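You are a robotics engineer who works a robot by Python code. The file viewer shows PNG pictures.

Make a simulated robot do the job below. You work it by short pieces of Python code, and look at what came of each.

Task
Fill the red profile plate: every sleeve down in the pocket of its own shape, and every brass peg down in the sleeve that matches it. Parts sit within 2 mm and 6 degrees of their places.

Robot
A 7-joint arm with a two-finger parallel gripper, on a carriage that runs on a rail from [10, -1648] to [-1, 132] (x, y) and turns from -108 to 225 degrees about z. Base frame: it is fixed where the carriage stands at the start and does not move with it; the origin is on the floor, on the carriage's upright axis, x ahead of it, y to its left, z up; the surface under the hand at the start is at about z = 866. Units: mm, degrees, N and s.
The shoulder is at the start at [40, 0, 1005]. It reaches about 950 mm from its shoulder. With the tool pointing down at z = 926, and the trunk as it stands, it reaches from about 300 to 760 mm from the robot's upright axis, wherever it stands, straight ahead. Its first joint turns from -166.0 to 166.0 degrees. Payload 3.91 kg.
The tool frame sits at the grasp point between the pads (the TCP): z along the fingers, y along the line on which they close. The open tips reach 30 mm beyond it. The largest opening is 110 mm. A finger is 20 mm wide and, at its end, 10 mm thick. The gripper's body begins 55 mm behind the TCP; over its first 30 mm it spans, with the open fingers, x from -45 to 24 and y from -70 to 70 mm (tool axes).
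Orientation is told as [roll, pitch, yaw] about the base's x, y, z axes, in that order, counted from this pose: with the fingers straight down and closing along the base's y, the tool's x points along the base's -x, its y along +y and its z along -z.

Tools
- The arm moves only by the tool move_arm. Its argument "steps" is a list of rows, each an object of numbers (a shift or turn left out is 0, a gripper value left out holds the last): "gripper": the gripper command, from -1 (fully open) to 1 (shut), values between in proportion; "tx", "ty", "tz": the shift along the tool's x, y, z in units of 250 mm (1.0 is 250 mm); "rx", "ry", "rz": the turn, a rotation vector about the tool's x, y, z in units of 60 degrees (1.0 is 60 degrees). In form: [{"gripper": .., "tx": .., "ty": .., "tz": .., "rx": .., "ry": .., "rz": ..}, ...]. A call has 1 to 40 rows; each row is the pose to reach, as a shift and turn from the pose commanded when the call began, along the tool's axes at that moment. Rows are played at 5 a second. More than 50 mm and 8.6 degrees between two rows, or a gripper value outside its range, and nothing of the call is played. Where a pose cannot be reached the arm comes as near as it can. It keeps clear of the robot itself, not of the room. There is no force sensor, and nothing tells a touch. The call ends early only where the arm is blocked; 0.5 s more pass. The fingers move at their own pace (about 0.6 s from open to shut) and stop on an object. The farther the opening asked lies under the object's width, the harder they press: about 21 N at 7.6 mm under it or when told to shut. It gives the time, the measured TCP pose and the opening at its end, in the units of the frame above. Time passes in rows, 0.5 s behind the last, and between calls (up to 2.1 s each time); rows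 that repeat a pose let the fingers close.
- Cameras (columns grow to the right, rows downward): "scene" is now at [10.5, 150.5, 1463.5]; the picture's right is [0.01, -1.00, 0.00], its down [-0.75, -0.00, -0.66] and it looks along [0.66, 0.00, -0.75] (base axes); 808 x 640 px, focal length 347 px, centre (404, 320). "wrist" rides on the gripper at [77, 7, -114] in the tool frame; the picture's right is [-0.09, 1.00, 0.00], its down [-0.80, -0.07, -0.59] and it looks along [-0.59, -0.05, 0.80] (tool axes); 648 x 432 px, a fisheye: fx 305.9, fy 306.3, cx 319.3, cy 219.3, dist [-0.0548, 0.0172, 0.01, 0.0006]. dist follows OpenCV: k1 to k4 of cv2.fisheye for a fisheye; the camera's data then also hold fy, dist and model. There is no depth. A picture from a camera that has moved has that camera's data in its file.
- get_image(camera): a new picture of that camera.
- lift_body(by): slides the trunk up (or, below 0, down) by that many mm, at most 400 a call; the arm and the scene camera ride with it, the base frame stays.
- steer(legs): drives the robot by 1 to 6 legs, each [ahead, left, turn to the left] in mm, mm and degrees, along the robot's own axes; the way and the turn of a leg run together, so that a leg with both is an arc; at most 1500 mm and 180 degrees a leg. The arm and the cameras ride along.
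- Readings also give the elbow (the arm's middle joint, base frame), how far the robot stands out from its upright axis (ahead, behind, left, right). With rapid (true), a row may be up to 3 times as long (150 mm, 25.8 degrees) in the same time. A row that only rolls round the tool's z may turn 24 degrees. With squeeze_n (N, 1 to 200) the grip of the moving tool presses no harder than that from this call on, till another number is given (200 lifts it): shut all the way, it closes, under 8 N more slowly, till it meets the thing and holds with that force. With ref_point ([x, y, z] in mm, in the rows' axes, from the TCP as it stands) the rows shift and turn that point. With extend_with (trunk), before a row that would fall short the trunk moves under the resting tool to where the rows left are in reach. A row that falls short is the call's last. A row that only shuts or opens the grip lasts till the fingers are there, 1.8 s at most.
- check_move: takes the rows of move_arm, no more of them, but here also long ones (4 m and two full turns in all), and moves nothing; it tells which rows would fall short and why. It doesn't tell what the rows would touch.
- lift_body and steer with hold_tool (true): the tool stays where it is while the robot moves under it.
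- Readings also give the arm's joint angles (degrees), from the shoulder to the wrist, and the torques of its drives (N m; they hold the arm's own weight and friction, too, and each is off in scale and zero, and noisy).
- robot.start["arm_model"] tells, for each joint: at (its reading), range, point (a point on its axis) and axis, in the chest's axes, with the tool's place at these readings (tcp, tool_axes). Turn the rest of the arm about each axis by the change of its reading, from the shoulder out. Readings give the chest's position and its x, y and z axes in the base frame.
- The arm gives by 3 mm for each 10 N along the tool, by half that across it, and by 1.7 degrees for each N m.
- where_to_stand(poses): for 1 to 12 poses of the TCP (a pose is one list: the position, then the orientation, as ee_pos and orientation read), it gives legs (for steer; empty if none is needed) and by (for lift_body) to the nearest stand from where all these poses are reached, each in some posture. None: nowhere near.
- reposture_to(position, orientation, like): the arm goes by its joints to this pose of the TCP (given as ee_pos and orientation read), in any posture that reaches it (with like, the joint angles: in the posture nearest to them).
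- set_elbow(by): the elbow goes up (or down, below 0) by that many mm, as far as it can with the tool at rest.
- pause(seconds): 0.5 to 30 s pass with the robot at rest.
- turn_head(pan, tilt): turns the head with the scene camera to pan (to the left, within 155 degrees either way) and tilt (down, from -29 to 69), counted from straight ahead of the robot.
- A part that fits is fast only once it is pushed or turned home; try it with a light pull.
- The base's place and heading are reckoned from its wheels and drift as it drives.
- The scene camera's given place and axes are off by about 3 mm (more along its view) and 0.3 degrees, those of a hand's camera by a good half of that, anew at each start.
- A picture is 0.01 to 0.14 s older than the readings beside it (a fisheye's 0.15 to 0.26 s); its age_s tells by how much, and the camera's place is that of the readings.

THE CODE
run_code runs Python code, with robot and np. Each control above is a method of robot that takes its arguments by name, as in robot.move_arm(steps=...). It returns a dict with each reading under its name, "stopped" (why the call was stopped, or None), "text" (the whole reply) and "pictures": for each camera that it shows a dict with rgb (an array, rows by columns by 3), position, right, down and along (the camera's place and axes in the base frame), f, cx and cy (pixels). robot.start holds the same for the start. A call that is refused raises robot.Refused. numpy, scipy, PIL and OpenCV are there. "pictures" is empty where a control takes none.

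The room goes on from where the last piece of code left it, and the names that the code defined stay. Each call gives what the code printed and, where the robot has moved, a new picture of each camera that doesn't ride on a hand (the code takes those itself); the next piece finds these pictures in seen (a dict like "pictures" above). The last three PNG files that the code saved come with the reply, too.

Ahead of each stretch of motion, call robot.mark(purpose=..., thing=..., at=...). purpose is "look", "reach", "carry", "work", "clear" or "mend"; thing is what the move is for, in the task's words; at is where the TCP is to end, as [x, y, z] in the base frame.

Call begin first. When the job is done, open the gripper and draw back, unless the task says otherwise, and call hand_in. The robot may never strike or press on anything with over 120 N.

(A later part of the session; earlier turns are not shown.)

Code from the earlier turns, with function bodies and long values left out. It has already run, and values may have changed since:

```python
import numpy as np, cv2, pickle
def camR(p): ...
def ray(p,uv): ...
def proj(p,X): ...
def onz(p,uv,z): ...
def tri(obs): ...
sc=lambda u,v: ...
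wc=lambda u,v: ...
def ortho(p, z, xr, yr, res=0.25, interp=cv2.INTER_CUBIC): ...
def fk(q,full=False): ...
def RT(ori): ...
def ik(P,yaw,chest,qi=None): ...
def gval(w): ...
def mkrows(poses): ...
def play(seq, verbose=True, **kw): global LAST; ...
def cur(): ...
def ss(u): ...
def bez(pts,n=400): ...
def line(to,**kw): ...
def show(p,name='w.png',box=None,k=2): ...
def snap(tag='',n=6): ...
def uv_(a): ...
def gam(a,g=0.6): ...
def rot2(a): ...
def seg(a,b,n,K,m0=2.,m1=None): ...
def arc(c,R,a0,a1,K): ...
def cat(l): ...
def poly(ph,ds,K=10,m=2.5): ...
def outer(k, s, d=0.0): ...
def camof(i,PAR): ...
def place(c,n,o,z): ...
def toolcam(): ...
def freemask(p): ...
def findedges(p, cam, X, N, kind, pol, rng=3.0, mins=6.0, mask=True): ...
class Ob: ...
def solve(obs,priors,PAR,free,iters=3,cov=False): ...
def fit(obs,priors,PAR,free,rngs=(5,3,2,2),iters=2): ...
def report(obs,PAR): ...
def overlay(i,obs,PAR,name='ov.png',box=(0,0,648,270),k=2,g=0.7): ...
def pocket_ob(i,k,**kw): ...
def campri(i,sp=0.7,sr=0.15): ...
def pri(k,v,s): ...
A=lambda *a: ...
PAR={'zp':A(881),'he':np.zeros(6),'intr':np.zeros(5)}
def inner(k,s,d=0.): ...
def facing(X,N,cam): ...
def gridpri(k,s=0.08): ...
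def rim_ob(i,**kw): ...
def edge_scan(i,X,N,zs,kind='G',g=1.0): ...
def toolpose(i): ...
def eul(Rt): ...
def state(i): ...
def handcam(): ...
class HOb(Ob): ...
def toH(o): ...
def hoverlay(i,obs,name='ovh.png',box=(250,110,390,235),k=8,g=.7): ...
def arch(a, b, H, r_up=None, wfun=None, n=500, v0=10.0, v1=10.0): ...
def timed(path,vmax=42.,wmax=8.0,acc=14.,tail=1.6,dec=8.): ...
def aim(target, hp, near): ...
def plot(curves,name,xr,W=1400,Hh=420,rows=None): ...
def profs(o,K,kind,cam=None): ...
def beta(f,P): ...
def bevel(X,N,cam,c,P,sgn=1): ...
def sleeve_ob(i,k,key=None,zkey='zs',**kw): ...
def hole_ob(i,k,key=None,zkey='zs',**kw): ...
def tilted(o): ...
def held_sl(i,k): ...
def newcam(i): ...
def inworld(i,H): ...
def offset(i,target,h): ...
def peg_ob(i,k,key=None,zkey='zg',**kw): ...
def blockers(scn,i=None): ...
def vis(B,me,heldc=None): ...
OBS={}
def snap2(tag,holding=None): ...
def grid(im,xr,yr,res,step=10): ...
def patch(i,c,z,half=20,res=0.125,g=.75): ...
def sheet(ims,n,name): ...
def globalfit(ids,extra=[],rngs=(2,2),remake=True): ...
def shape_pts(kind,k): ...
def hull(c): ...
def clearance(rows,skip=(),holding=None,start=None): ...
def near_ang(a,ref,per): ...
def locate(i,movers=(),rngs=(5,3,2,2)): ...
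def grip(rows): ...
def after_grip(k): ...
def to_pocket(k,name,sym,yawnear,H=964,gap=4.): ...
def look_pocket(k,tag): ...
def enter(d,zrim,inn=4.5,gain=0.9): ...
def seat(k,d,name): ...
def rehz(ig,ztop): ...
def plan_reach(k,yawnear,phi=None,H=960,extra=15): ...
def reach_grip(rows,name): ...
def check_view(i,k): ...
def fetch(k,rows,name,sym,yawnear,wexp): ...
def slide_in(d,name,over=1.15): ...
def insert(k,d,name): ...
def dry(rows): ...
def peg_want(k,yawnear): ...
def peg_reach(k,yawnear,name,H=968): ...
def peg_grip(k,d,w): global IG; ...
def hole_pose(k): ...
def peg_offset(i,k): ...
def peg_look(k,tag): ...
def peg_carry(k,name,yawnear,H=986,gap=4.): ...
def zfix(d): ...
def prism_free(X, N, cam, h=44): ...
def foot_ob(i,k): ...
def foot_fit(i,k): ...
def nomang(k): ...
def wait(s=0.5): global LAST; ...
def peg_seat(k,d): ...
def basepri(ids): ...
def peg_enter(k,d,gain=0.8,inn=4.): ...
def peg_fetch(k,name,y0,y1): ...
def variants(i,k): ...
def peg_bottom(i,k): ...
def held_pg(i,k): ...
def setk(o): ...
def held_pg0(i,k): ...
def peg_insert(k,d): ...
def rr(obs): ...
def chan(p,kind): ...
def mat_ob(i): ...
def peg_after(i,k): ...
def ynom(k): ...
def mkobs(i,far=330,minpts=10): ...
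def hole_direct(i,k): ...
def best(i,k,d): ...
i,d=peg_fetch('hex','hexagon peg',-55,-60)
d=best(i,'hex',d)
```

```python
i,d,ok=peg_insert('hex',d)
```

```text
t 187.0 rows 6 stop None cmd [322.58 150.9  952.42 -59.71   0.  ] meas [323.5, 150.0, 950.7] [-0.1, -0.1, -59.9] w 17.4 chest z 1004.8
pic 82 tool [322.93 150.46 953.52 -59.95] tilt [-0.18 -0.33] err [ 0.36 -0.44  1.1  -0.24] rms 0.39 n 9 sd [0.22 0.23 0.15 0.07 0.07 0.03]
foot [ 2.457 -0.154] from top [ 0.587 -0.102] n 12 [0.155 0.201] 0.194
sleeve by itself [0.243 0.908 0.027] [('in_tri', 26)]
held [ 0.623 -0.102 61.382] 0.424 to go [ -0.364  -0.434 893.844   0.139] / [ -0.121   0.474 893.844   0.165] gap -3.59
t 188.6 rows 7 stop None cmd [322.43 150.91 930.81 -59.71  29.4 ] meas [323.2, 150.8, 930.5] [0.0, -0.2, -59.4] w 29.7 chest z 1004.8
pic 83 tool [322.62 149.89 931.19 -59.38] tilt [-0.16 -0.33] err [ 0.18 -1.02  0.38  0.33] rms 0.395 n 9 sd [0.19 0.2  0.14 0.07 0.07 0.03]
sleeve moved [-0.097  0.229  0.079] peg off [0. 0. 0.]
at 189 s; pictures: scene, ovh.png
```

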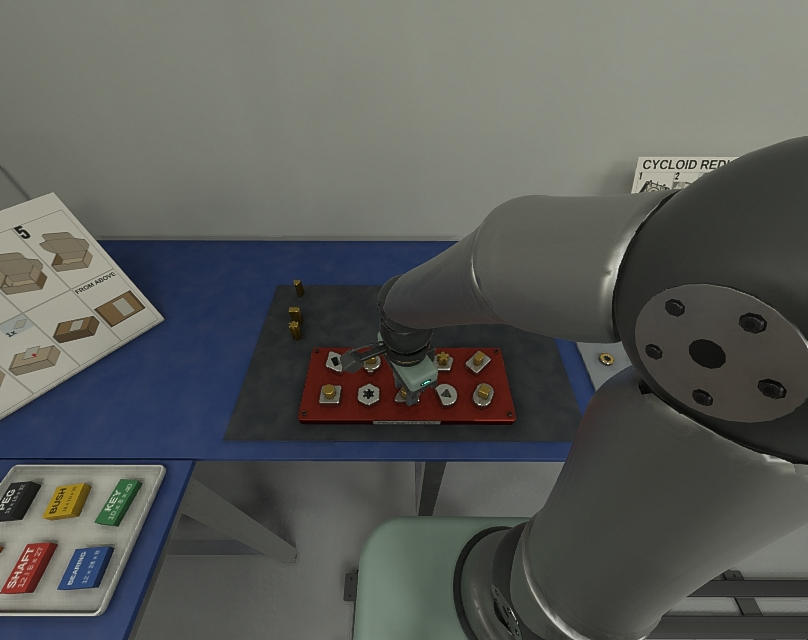

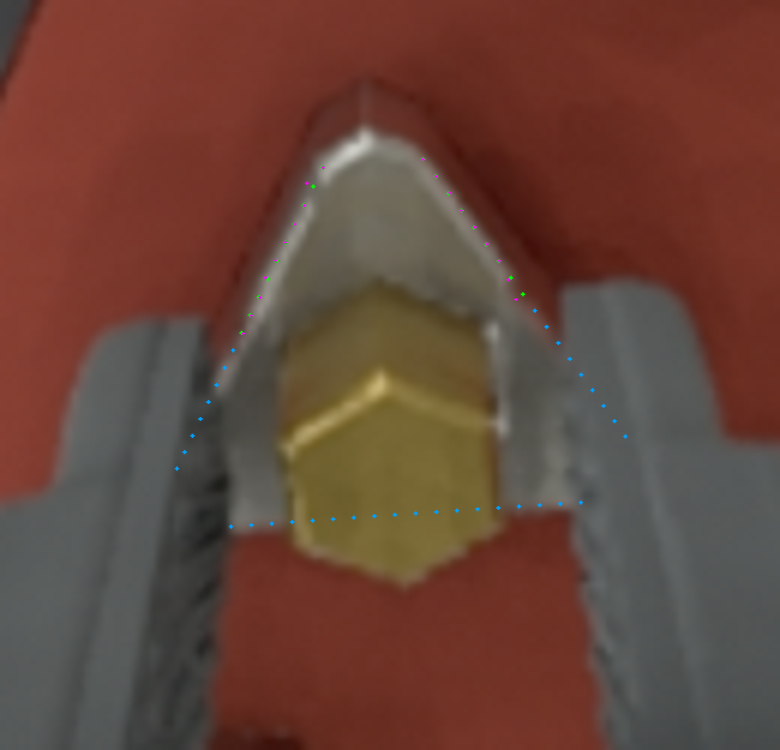

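```python
i,d=peg_fetch('star6','six-tooth peg',7,0);d=best(i,'star6',d)
overlay(i,OBS[i],PAR,box=(0,0,648,280),k=2)
```

```text
star6 to [478.385 388.778 942.071   7.06   36.1  ] 15 [('stri', 3.4), ('phex', 4.8), ('pstar6', 7.4), ('strap', 22.5)]
t 192.1 rows 15 stop None cmd [478.38 388.78 942.07   7.06  36.1 ] meas [478.6, 387.1, 941.0] [0.1, -0.1, 7.0] w 36.3 chest z 1004.8
pic 84 tool [478.63 388.44 940.74   7.02] tilt [ 0.07 -0.05] err [ 0.25 -0.34 -1.33 -0.04] rms 0.383 n 7 sd [0.31 0.27 0.12 0.07 0.09 0.05]
peg [478.866 388.805   5.837] was [478.391 388.729   7.06 ]
to go [  0.228   0.412 -17.669  -1.187]
t 193.6 rows 6 stop None cmd [478.59 389.15 923.37   5.87   0.  ] meas [479.1, 388.2, 921.8] [-0.1, 0.1, 5.7] w 19.6 chest z 1004.8
pic 85 tool [478.42 388.99 922.93   5.56] tilt [ 0.01 -0.09] err [-0.17 -0.16 -0.44 -0.31] rms 0.322 n 5 sd [0.29 0.26 0.12 0.07 0.11 0.07]
held [ 0.788 -0.108  1.364] before closing [ 0.425 -0.23   0.278] hz [-15.358] rms 0.55 width 19.6 expected 20.1
lean [0.071 0.   ]
foot [ 0.065 -0.276] from top [ 0.717 -0.108] n 15 [0.164 0.171] 0.403
to [321.404 219.732 961.296   0.321   0.   ] 13 [('prect', 24.4), ('pround', 28.6), ('srhomb', 29.2), ('ssquare', 31.6)]
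t 196.5 rows 13 stop None cmd [321.4  219.73 961.3    0.32   0.  ] meas [320.1, 217.9, 960.2] [-0.2, 0.2, 0.2] w 19.6 chest z 1004.8
pause t 197.0 [320.2, 218.0, 960.4]
pic 86 tool [320.21 219.33 960.84   0.25] tilt [-0.1  0.2] err [-1.19 -0.41 -0.45 -0.07] rms 0.328 n 14 sd [0.22 0.15 0.13 0.03 0.07 0.02]
foot [ 0.726 -0.227] from top [ 0.73  -0.113] n 15 [0.165 0.17 ] 0.397
sleeve by itself [-0.302  0.108 -0.006] [('in_hex', 28)]
held [ 0.801 -0.113  1.531] 0.508 to go [  1.335   0.037 901.482   0.068] / [  1.033   0.145 901.482   0.062] gap 4.04
hole edge says [0. 0. 0.] n 0 [0.4 0.4 0.3]
best [  1.26    0.064 901.482   0.067]
at 197 s; pictures: scene, ovp.png, ovh.png, ov.png
```

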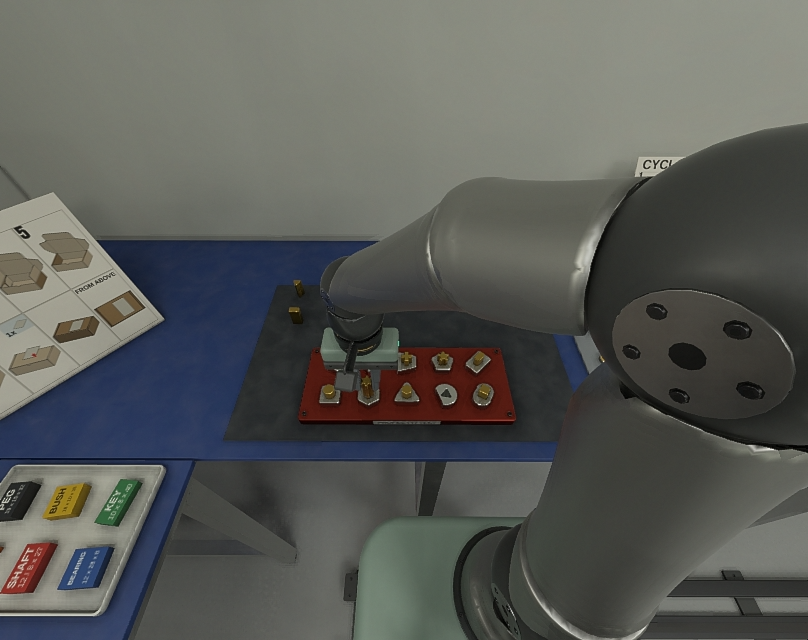

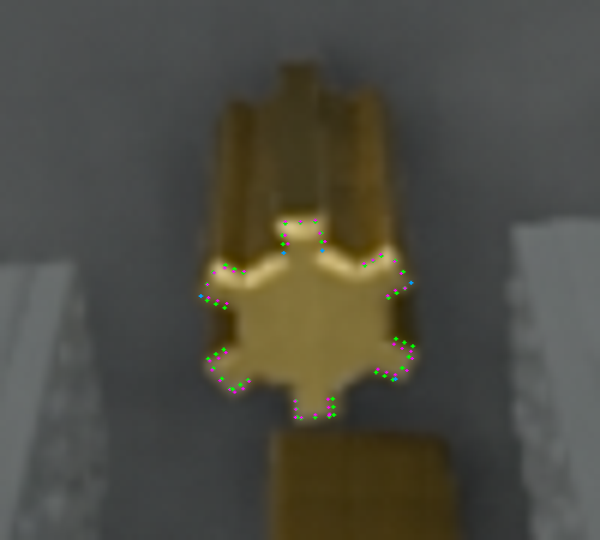

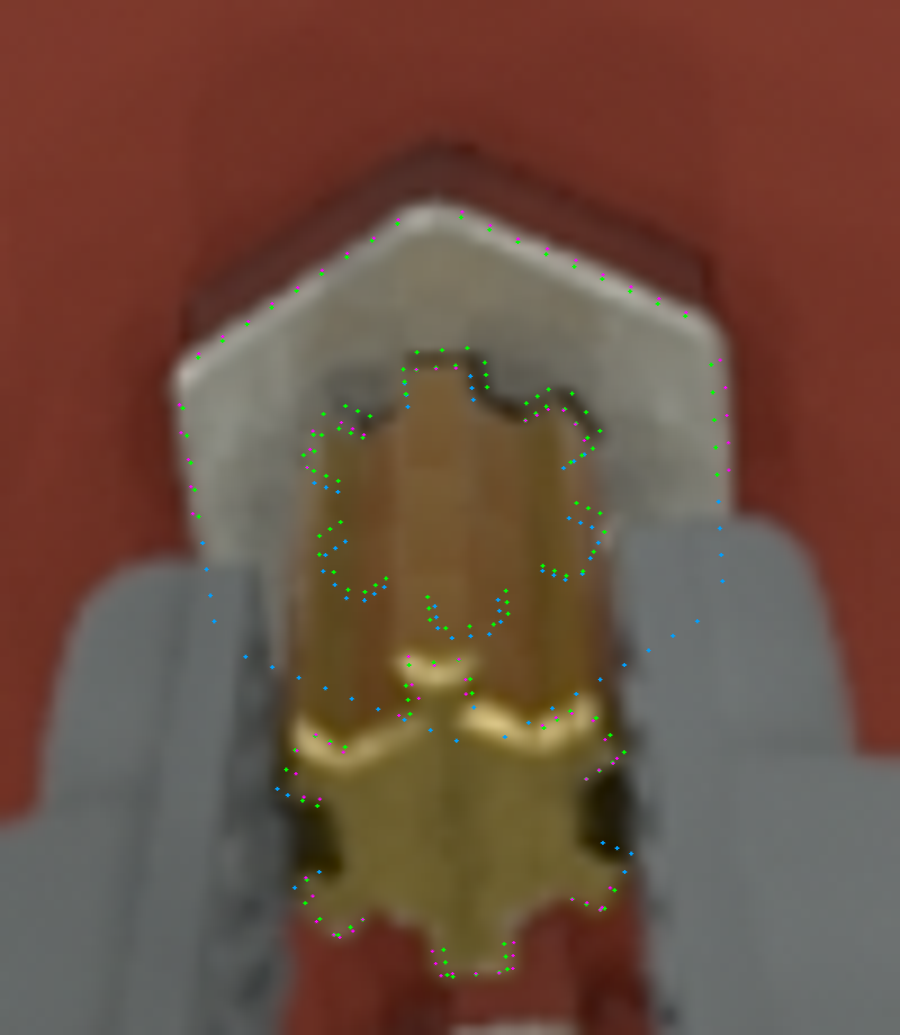

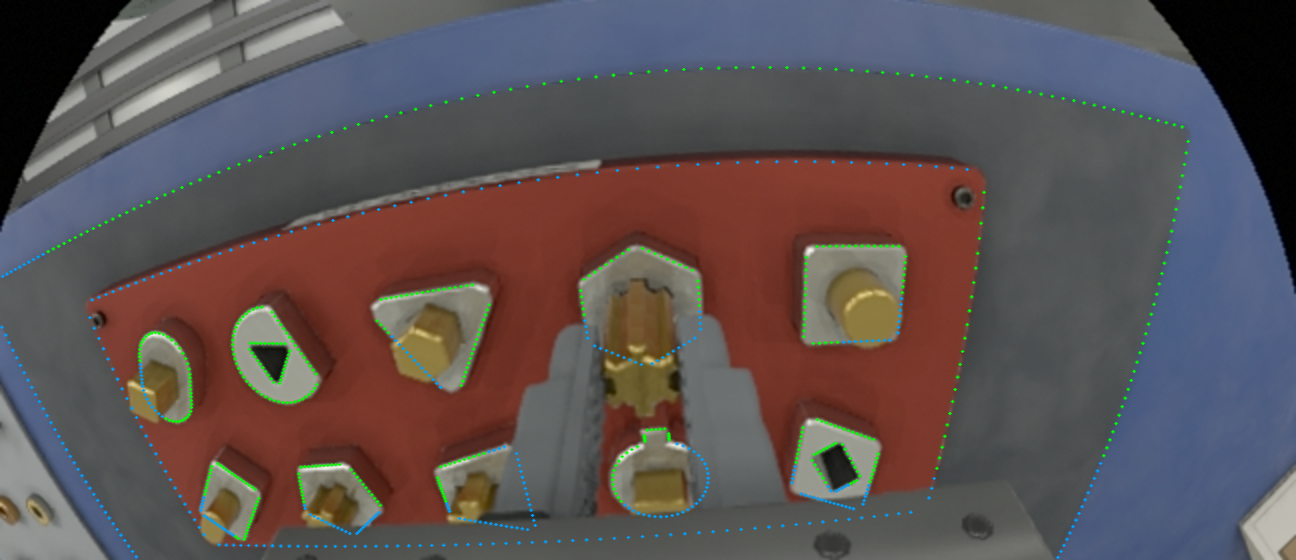

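```python
d[0]=1.15;d[1]=0.12
i,d,ok=peg_insert('star6',d)
```

```text
t 198.5 rows 6 stop None cmd [322.32 219.83 952.1    0.38   0.  ] meas [322.1, 219.0, 950.6] [-0.2, 0.2, 0.2] w 19.6 chest z 1004.8
pic 87 tool [322.19 219.78 952.2    0.23] tilt [-0.16  0.22] err [-0.13 -0.05  0.11 -0.15] rms 0.326 n 14 sd [0.21 0.14 0.13 0.03 0.06 0.02]
foot [ 2.517 -0.573] from top [ 0.7   -0.121] n 15 [0.213 0.173] 0.567
sleeve by itself [-0.289  0.154  0.23 ] [('in_hex', 26)]
held [ 0.771 -0.121  1.468] 0.545 to go [ -0.619  -0.379 892.845   0.096] / [ -0.907  -0.225 892.845   0.327] gap -4.59
t 200.2 rows 7 stop None cmd [321.87 219.65 931.49   0.38  31.6 ] meas [323.2, 219.4, 929.4] [-0.2, -0.2, 0.3] w 31.6 chest z 1004.8
pic 88 tool [323.58 221.24 930.63   0.18] tilt [-0.24 -0.19] err [ 1.71  1.59 -0.86 -0.19] rms 0.31 n 12 sd [0.19 0.13 0.12 0.03 0.07 0.02]
sleeve moved [-0.355  0.113  0.182] peg off [0. 0. 0.]
at 200 s; pictures: scene, ovh.png
```

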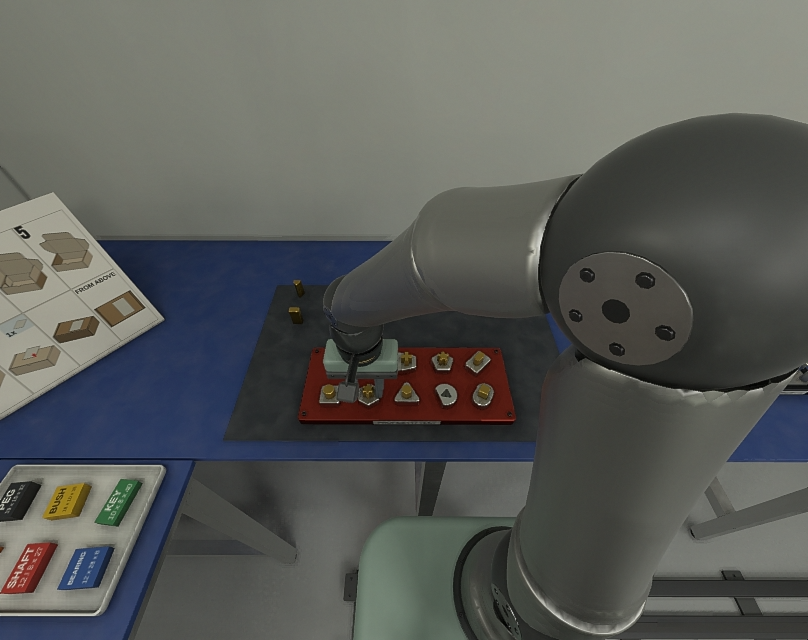

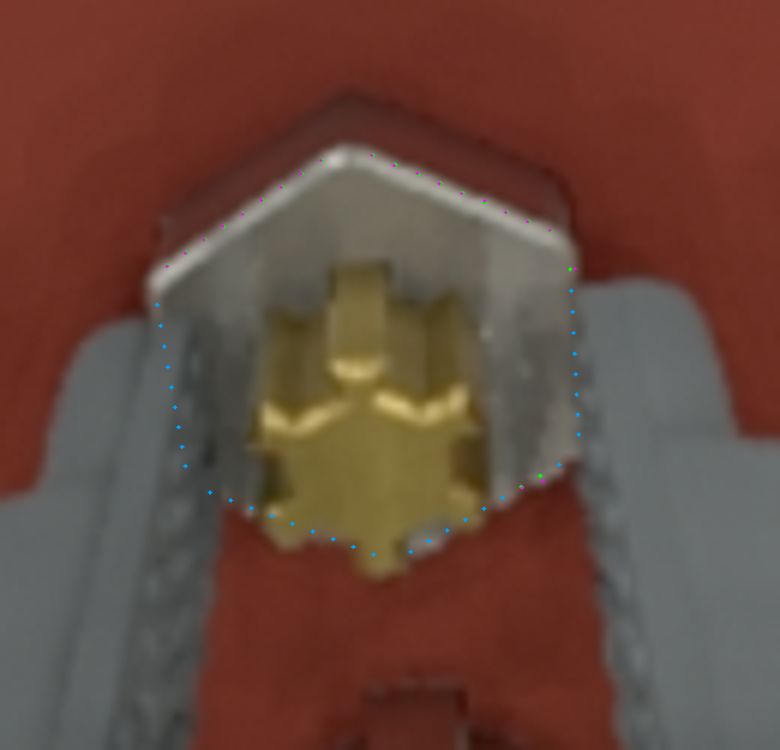

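```python
i,d=peg_fetch('rect','rectangular peg',0,-60);d=best(i,'rect',d)
overlay(i,OBS[i],PAR,box=(0,0,648,280),k=2)
```

```text
rect to [521.976 396.956 942.071  -0.626  37.9  ] 14 [('shex', 4.1), ('pstar6', 6.0), ('prect', 6.6), ('stri', 18.8)]
t 203.3 rows 14 stop None cmd [521.98 396.96 942.07  -0.63  37.9 ] meas [522.7, 396.0, 941.7] [-0.1, -0.1, -0.7] w 38.1 chest z 1004.8
pic 89 tool [523.65 396.56 941.3   -0.58] tilt [-0.   -0.12] err [ 1.67 -0.4  -0.77  0.05] rms 0.334 n 3 sd [0.36 0.43 0.26 0.11 0.12 0.1 ]
peg [522.873 397.053  89.651] was [521.975 396.906  89.374]
to go [ -0.772   0.548 -18.231   0.23 ]
t 205.0 rows 6 stop None cmd [521.28 397.45 923.37  -0.4    0.  ] meas [521.5, 396.0, 922.3] [-0.2, -0.1, -0.2] w 21.4 chest z 1004.8
pic 90 tool [523.35 397.21 921.58  -0.21] tilt [-0.   -0.12] err [ 2.07 -0.24 -1.79  0.19] rms 0.229 n 2 sd [0.32 0.38 0.24 0.1  0.11 0.1 ]
held [ 0.3   -0.074 89.771] before closing [-0.475 -0.161 89.86 ] hz [-14.008] rms 0.471 width 21.4 expected 21.9
lean [0.096 0.   ]
foot [-0.44  -0.074] from top [ 0.204 -0.074] n 8 [0.163 0.3  ] 0.127
to [393.261 290.111 959.946 -60.144   0.   ] 14 [('skey', 38.0), ('ssquare', 40.0), ('pround', 40.2), ('pD', 44.0)]
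t 208.1 rows 14 stop None cmd [393.26 290.11 959.95 -60.14   0.  ] meas [394.4, 291.2, 959.2] [0.0, -0.2, -60.2] w 21.4 chest z 1004.8
pause t 208.6 [394.4, 291.1, 959.4]
pic 91 tool [393.18 290.39 958.9  -60.24] tilt [-0.   -0.13] err [-0.08  0.28 -1.05 -0.1 ] rms 0.301 n 8 sd [0.2  0.23 0.14 0.07 0.05 0.03]
foot [ 0.173 -0.108] from top [ 0.266 -0.108] n 8 [0.164 0.3  ] 0.13
sleeve by itself [-0.009  0.188  0.222] [('in_rhomb', 29)]
held [ 0.362 -0.108 89.957] 0.509 to go [  0.099  -0.642 900.889   0.1  ] / [  0.089  -0.455 900.889   0.323] gap 3.45
hole edge says [-0.131  0.229 -0.004] n 8 [0.354 0.234 0.293]
best [  0.018  -0.458 900.889   0.134]
at 209 s; pictures: scene, ovp.png, ovh.png, ov.png
```

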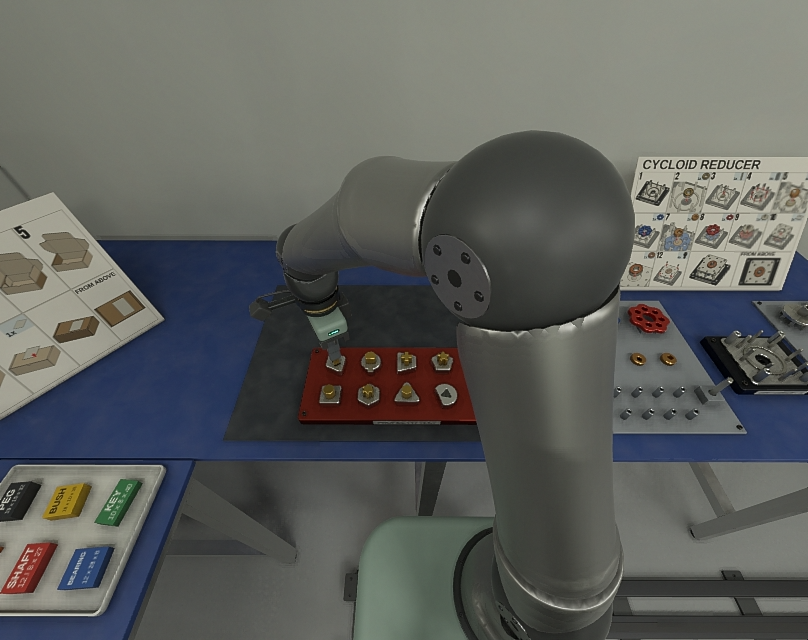

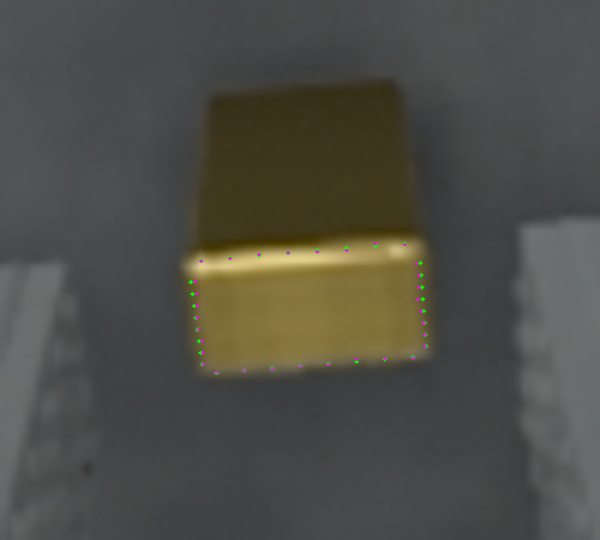

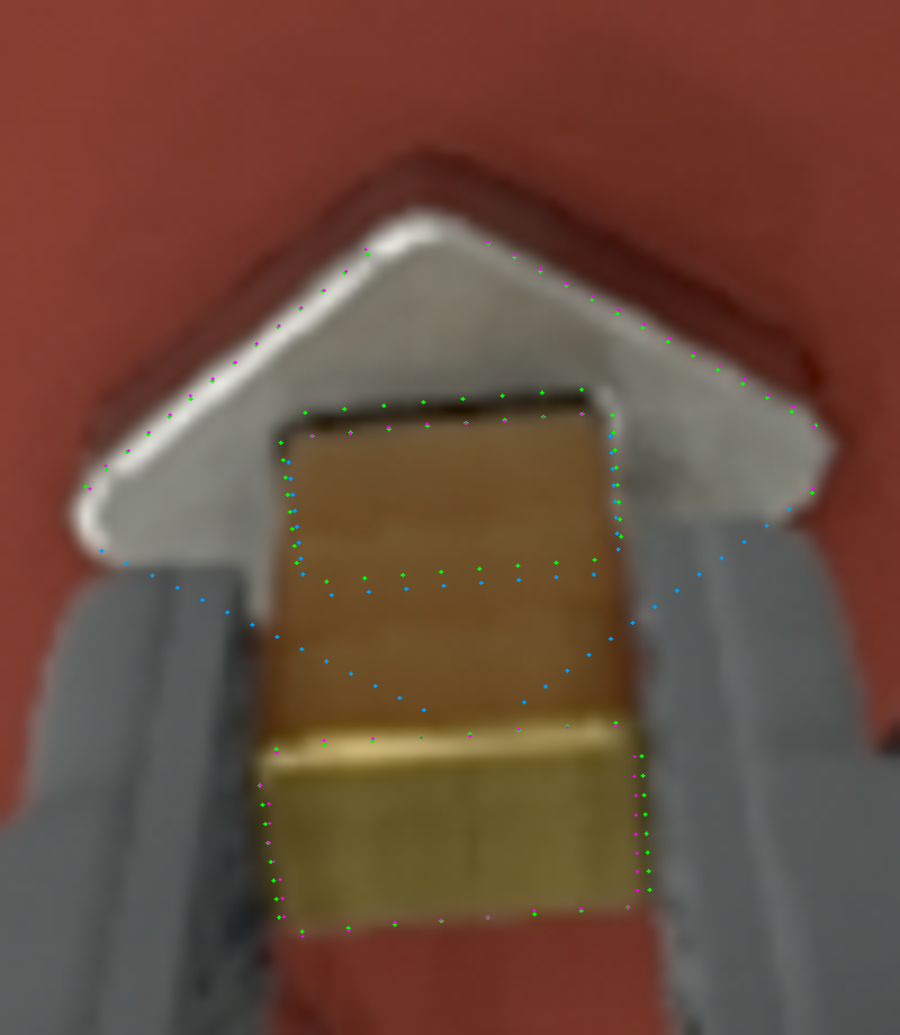

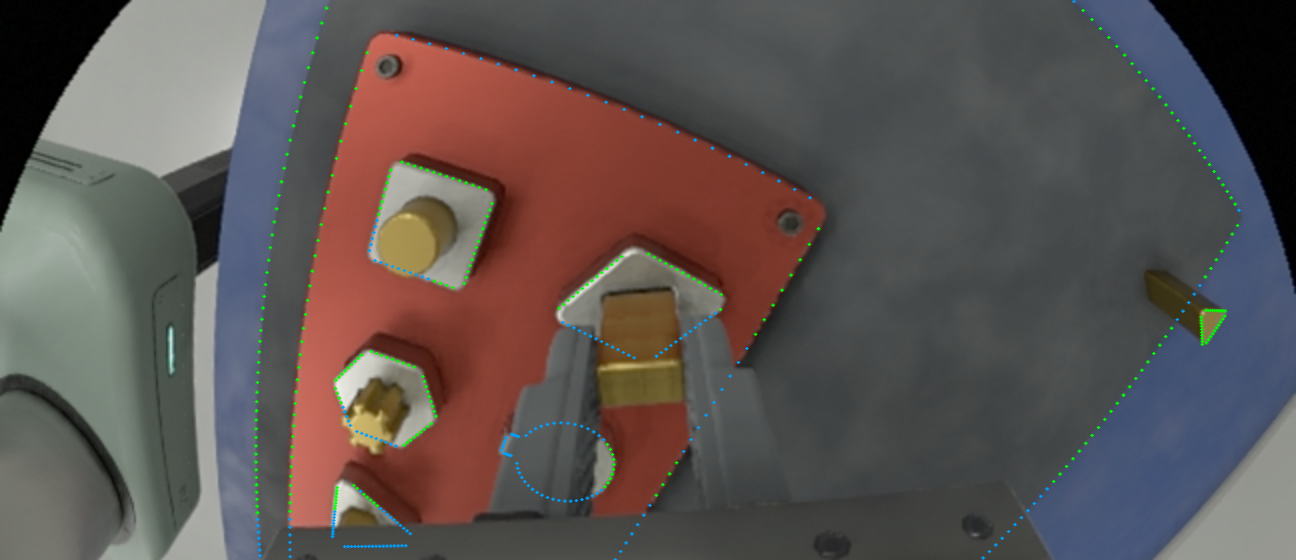

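```python
i,d,ok=peg_insert('rect',d)
if ok:
    want,w=peg_want('tri',-29);T=np.r_[want,w+16];T[2]+=19
    rows=timed(arch(cur(),T,972,v0=19,v1=10));dry(np.vstack([rows,np.r_[want,w+10],np.r_[want[:2],986,want[3],30]]))
```

```text
t 210.1 rows 6 stop None cmd [393.27 289.74 950.75 -60.04   0.  ] meas [395.4, 289.5, 948.8] [0.0, -0.1, -60.2] w 21.4 chest z 1004.8
pic 92 tool [393.41 289.51 951.22 -60.24] tilt [-0.05 -0.08] err [ 0.14 -0.24  0.47 -0.2 ] rms 0.281 n 7 sd [0.19 0.23 0.14 0.07 0.05 0.03]
foot [-0.003 -0.106] from top [ 0.292 -0.106] n 5 [0.213 0.3  ] 0.236
sleeve by itself [0.204 0.185 0.095] [('in_rhomb', 29)]
held [ 0.387 -0.106 89.992] 0.515 to go [ -0.114   0.242 893.209   0.094] / [  0.09    0.427 893.209   0.189] gap -4.23
t 211.8 rows 7 stop None cmd [393.27 289.94 929.77 -60.04  33.4 ] meas [395.2, 289.4, 928.0] [0.0, -0.2, -60.2] w 33.5 chest z 1004.8
pic 93 tool [393.91 289.48 929.18 -60.26] tilt [-0.1  -0.08] err [ 0.64 -0.47 -0.59 -0.23] rms 0.311 n 6 sd [0.21 0.21 0.17 0.08 0.05 0.04]
sleeve moved [ 0.749  0.723 -0.03 ] peg off [0. 0. 0.]
every row is in reach
at 212 s; pictures: scene, ovh.png
```

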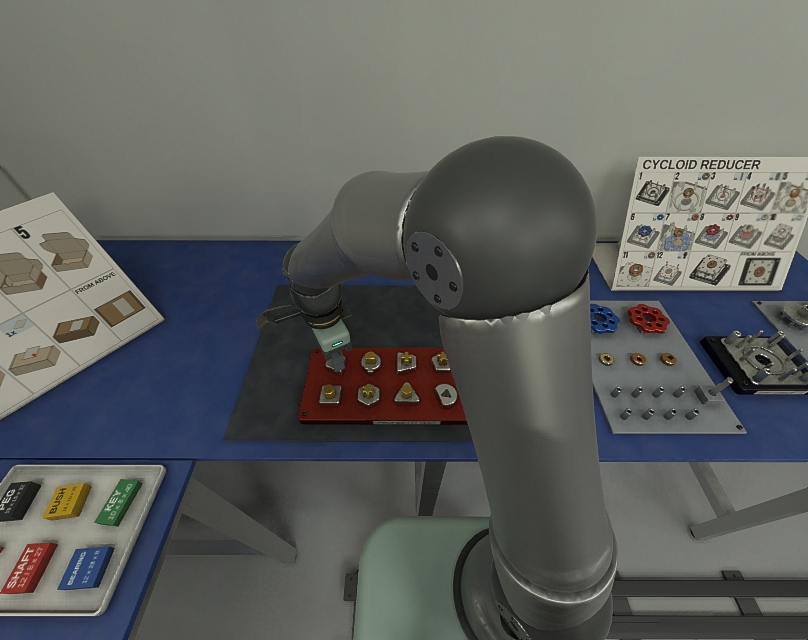

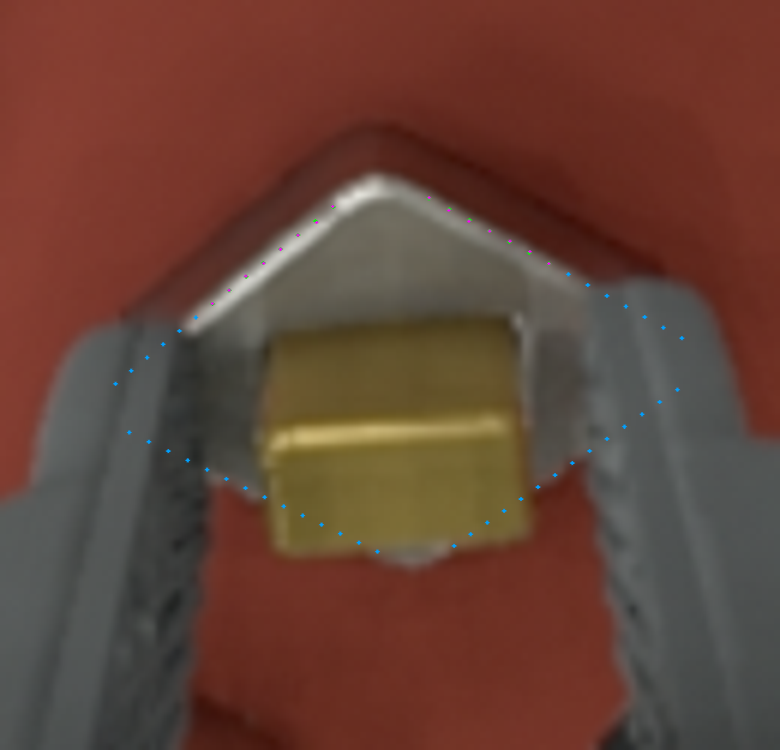

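```python
i,d=peg_fetch('tri','triangle peg',-29,20);d=best(i,'tri',d)
overlay(i,OBS[i],PAR,box=(0,0,648,280),k=2)
```

```text
tri to [611.163 411.369 942.071 -29.125  33.2  ] 13 [('srhomb', 2.3), ('prect', 5.1), ('ptri', 6.5), ('ssquare', 23.6)]
t 214.7 rows 13 stop None cmd [611.16 411.37 942.07 -29.13  33.2 ] meas [611.9, 410.2, 940.8] [0.0, -0.1, -29.3] w 33.5 chest z 1006.0
pic 94 tool [611.82 410.18 941.6  -29.17] tilt [ 0.05 -0.13] err [ 0.66 -1.19 -0.47 -0.04] rms 0.261 n 2 sd [0.51 0.43 0.63 0.12 0.12 0.12]
peg [609.988 410.036  61.654] was [609.922 409.141  60.875]
to go [ -0.621   2.104 -18.528   0.82 ]
t 216.1 rows 6 stop None cmd [610.6  413.26 923.37 -28.31   0.  ] meas [610.5, 411.8, 923.7] [0.1, 0.0, -28.4] w 16.1 chest z 1006.0
pic 95 tool [610.4  412.28 923.78 -28.16] tilt [-0.02 -0.14] err [-0.21 -0.98  0.41  0.15] rms 0.114 n 1 sd [0.52 0.4  0.64 0.12 0.12 0.12]
held [ 1.467 -2.322 88.09 ] before closing [ 0.698 -2.172 89.811] hz [-16.213] rms 0.47 width 16.1 expected 17.2
lean [0.106 0.   ]
foot [ 0.578 -2.278] from top [ 1.361 -2.322] n 9 [0.256 0.295] 0.213
to [321.266  78.998 962.151  19.874   0.   ] 18 [('pcross', 10.4), ('pD', 22.1), ('strap', 28.3), ('phex', 28.9)]
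t 219.9 rows 18 stop None cmd [321.27  79.   962.15  19.87   0.  ] meas [321.0, 76.8, 963.5] [0.2, 0.0, 19.7] w 16.1 chest z 1006.0
pause t 220.4 [321.1, 76.8, 963.2]
pic 96 tool [321.37  79.26 962.68  19.81] tilt [ 0.22 -0.02] err [ 0.1   0.26  0.53 -0.06] rms 0.305 n 9 sd [0.26 0.15 0.15 0.03 0.08 0.02]
foot [ 1.261 -2.262] from top [ 1.438 -2.272] n 10 [0.249 0.295] 0.186
sleeve by itself [ 0.112 -0.026 -1.045] [('in_D', 25)]
held [ 1.544 -2.272 88.169] 0.398 to go [ -0.062  -0.805 902.454   0.061] / [  0.016  -0.837 902.454  -0.984] gap 5.02
hole edge says [ 0.212  0.106 -0.005] n 11 [0.146 0.306 0.294]
best [  0.085  -0.749 902.454  -0.095]
at 220 s; pictures: scene, ovp.png, ovh.png, ov.png
```

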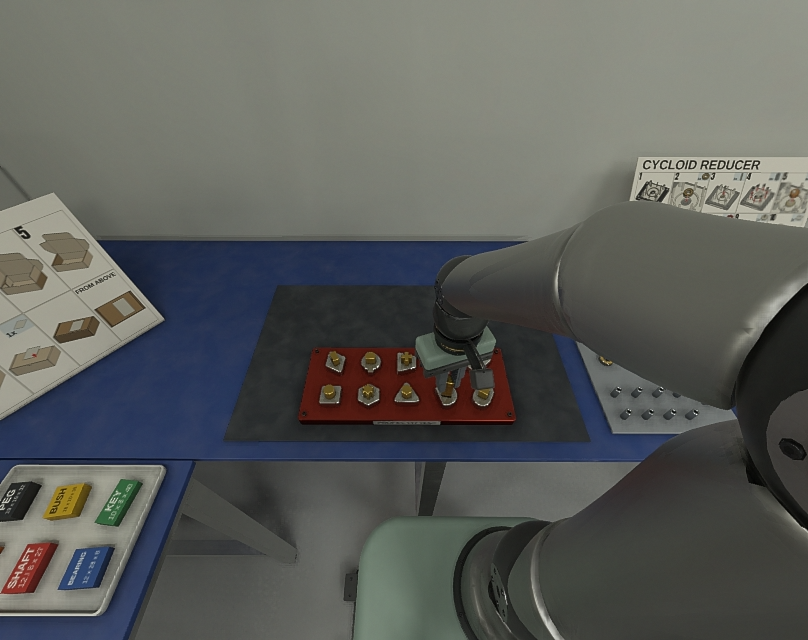

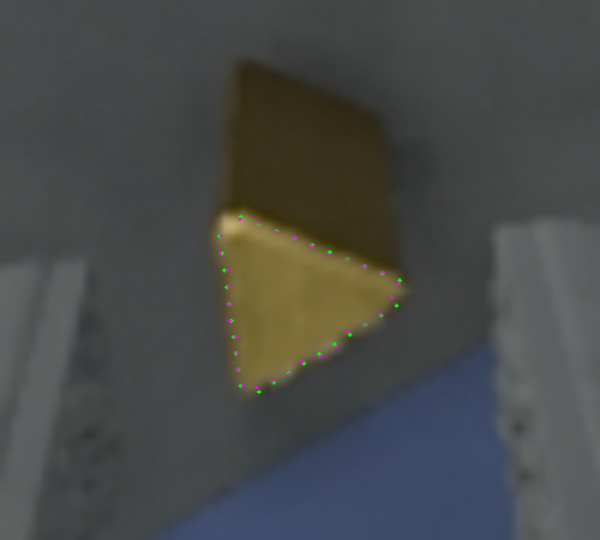

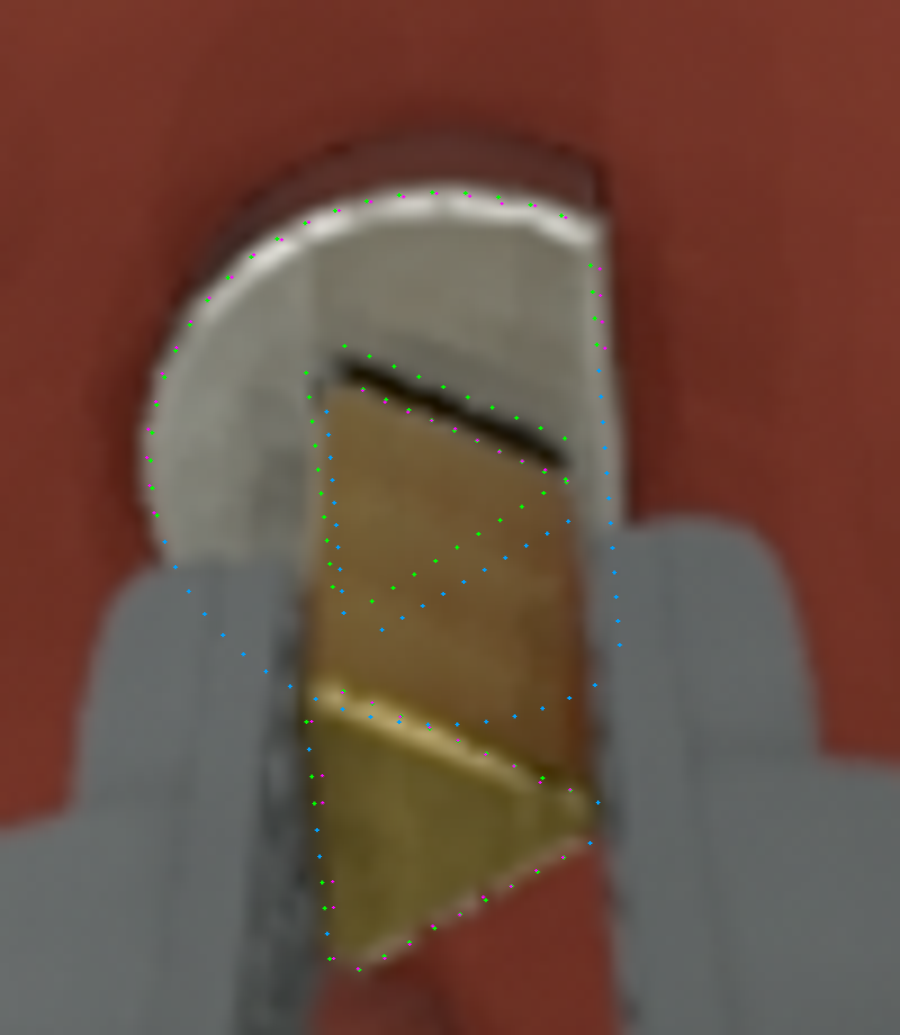

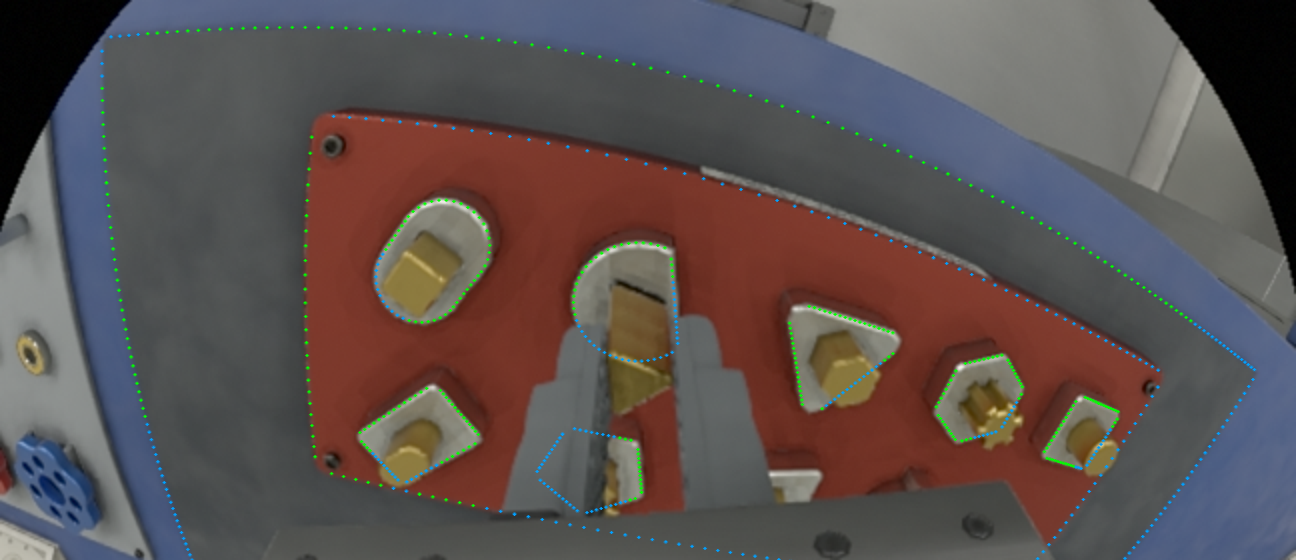

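```python
i,d,ok=peg_insert('tri',d)
```

```text
t 221.7 rows 6 stop None cmd [321.33  78.4  952.96  19.8    0.  ] meas [321.2, 76.6, 956.4] [0.2, 0.0, 19.7] w 16.1 chest z 1006.3
pic 97 tool [321.23  78.34 957.33  19.76] tilt [0.15 0.03] err [-0.1  -0.06  4.37 -0.04] rms 0.312 n 9 sd [0.26 0.15 0.15 0.03 0.08 0.02]
foot [ 1.954 -2.278] from top [ 1.474 -2.251] n 10 [0.275 0.295] 0.529
sleeve by itself [ 0.131  0.035 -1.065] [('in_D', 24)]
held [ 1.58  -2.251 88.235] 0.402 to go [  0.071   0.148 897.113   0.112] / [  0.167   0.176 897.113  -0.953] gap -0.32
NOT IN
at 222 s; pictures: scene, ovh.png
```

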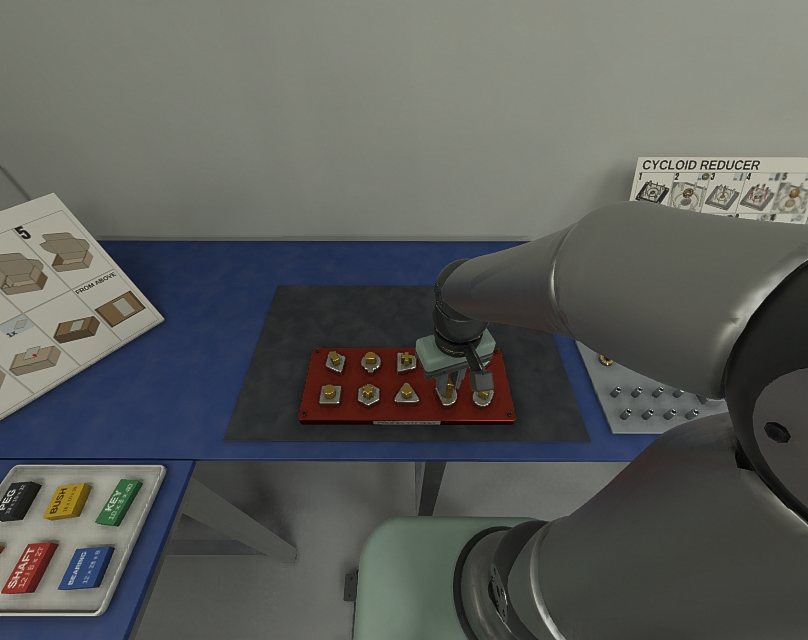

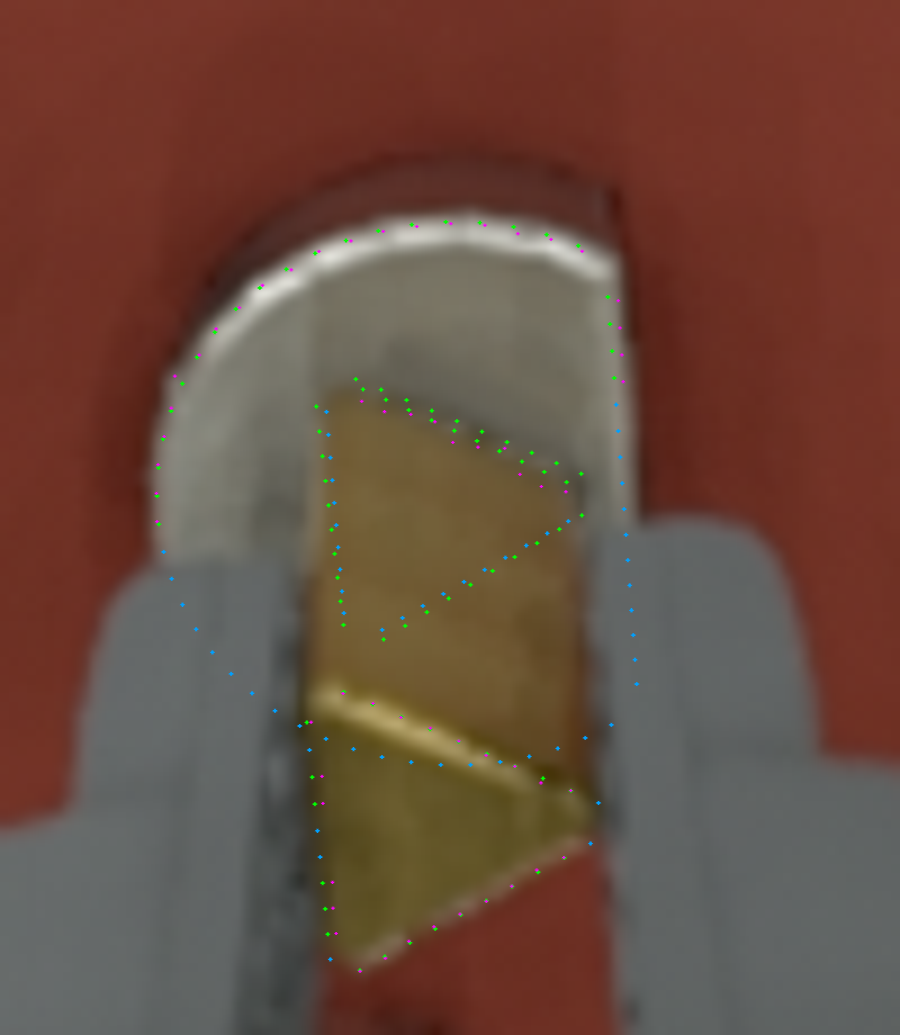

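```python
print(PAR['h_tri'],PAR['ho_D'],PAR['pclr'],PAR['in_D'],PAR['s_D'])
hp=hole_pose('tri');ims=[];curves=[]
for j in (46,49,55,66,76,86):
    cam=camof(j,PAR);im=patch(j,hp,PAR['zi'][0],15,0.07,.8)
    X,N=place(*inner('tri',PAR['h_tri']),hp,0)
    for q in X: cv2.circle(im,(int((hp[1]+15-q[1])/.07),int((hp[0]+15-q[0])/.07)),2,(0,255,0),-1)
    ims.append(im)
    o=Ob(j,'h',lambda P,cam:place(*inner('tri',P['h_tri']),hp,P['zi'][0]),[],'G',1)
    curves.append(('hole pic %d'%j,profs(o,10,'G')))
sheet(ims,3,'p.png');plot(curves,'pl.png',(-4,4),Hh=300)
```

```text
[6.629] [-1.909  0.265 -0.235] [0.41] [322.905  78.776 110.109] [21.911 12.825]
at 222 s; pictures: p.png, pl.png
```

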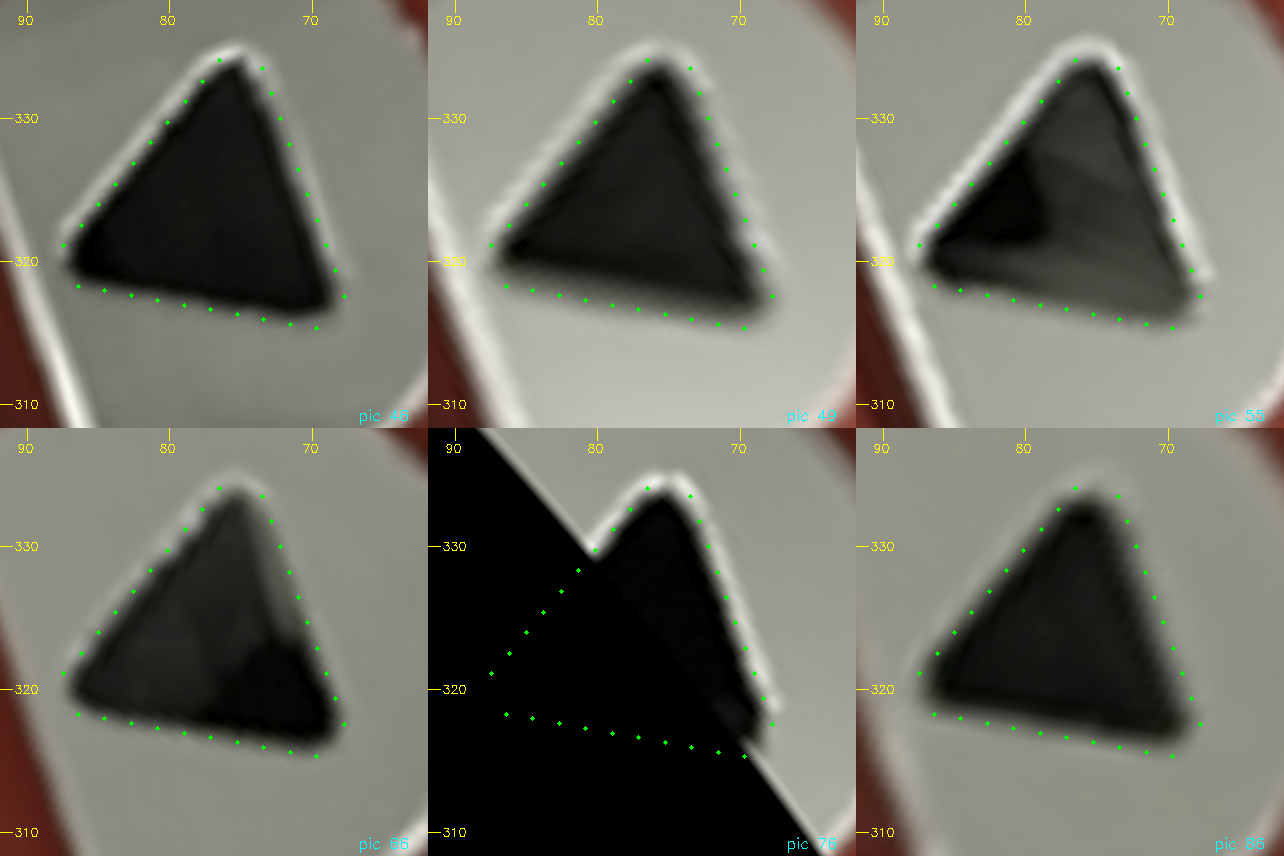

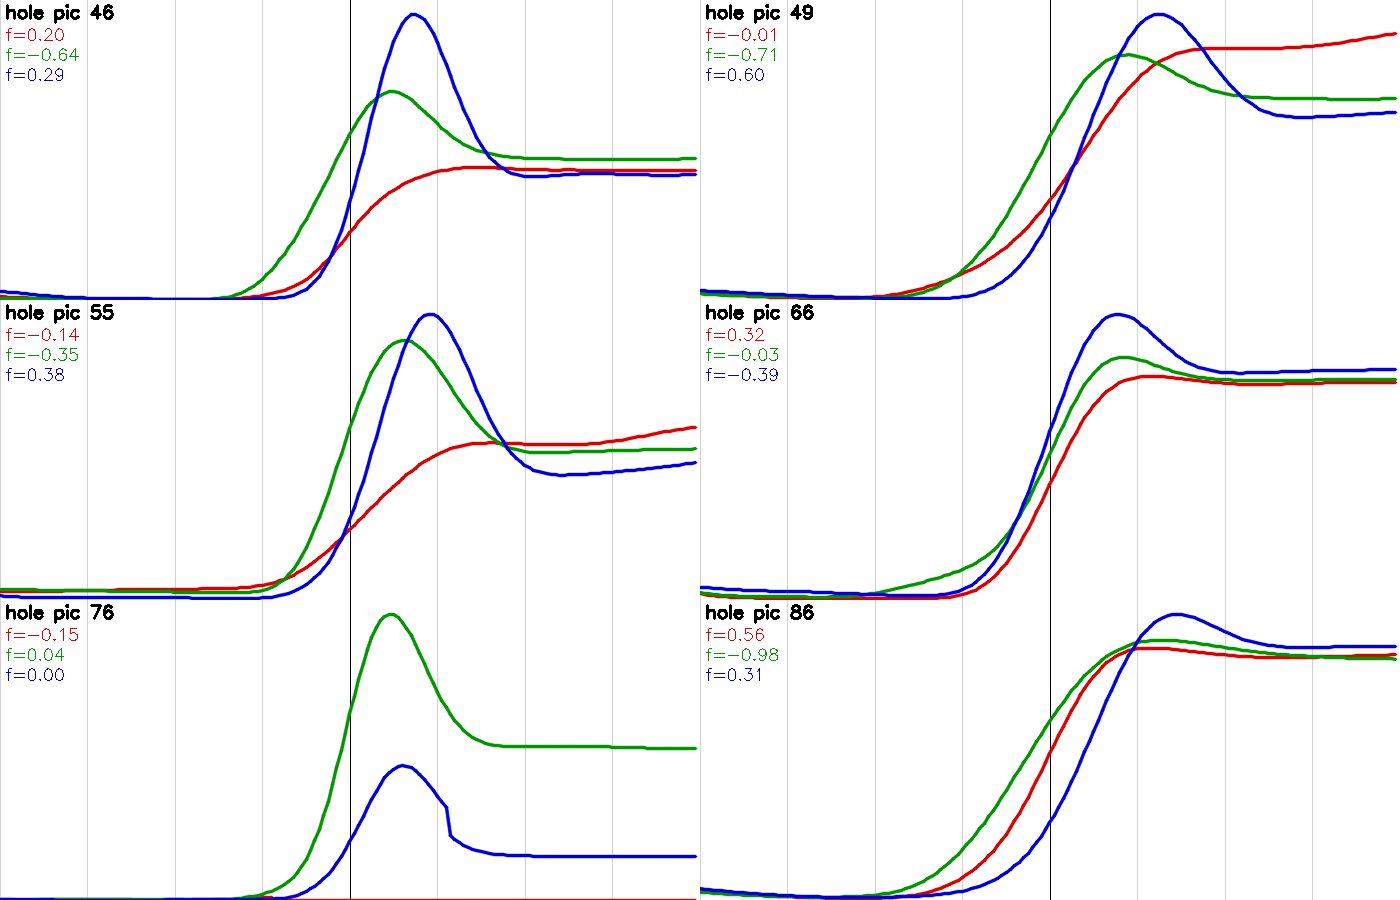

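```python
slide_in(A(0.55,0.25,0,0.1),'triangle peg')
i,d=peg_look('tri','entering')
```

```text
t 223.2 rows 7 stop None cmd [321.88  78.65 952.66  19.9    0.  ] meas [322.4, 77.7, 951.5] [0.3, 0.0, 19.7] w 16.1 chest z 1006.0
pic 98 tool [322.47  79.66 953.21  19.82] tilt [ 0.22 -0.1 ] err [ 0.59  1.02  0.55 -0.07] rms 0.305 n 9 sd [0.25 0.15 0.15 0.03 0.08 0.02]
foot [ 2.809 -2.368] from top [ 1.668 -2.304] n 10 [0.259 0.295] 0.394
sleeve by itself [ 0.134  0.266 -0.714] [('in_D', 24)]
held [ 1.774 -2.304 88.363] 0.42 to go [ -1.321  -1.247 892.995   0.049] / [ -1.211  -0.986 892.995  -0.665] gap -4.44
at 223 s; pictures: scene, ovh.png
```

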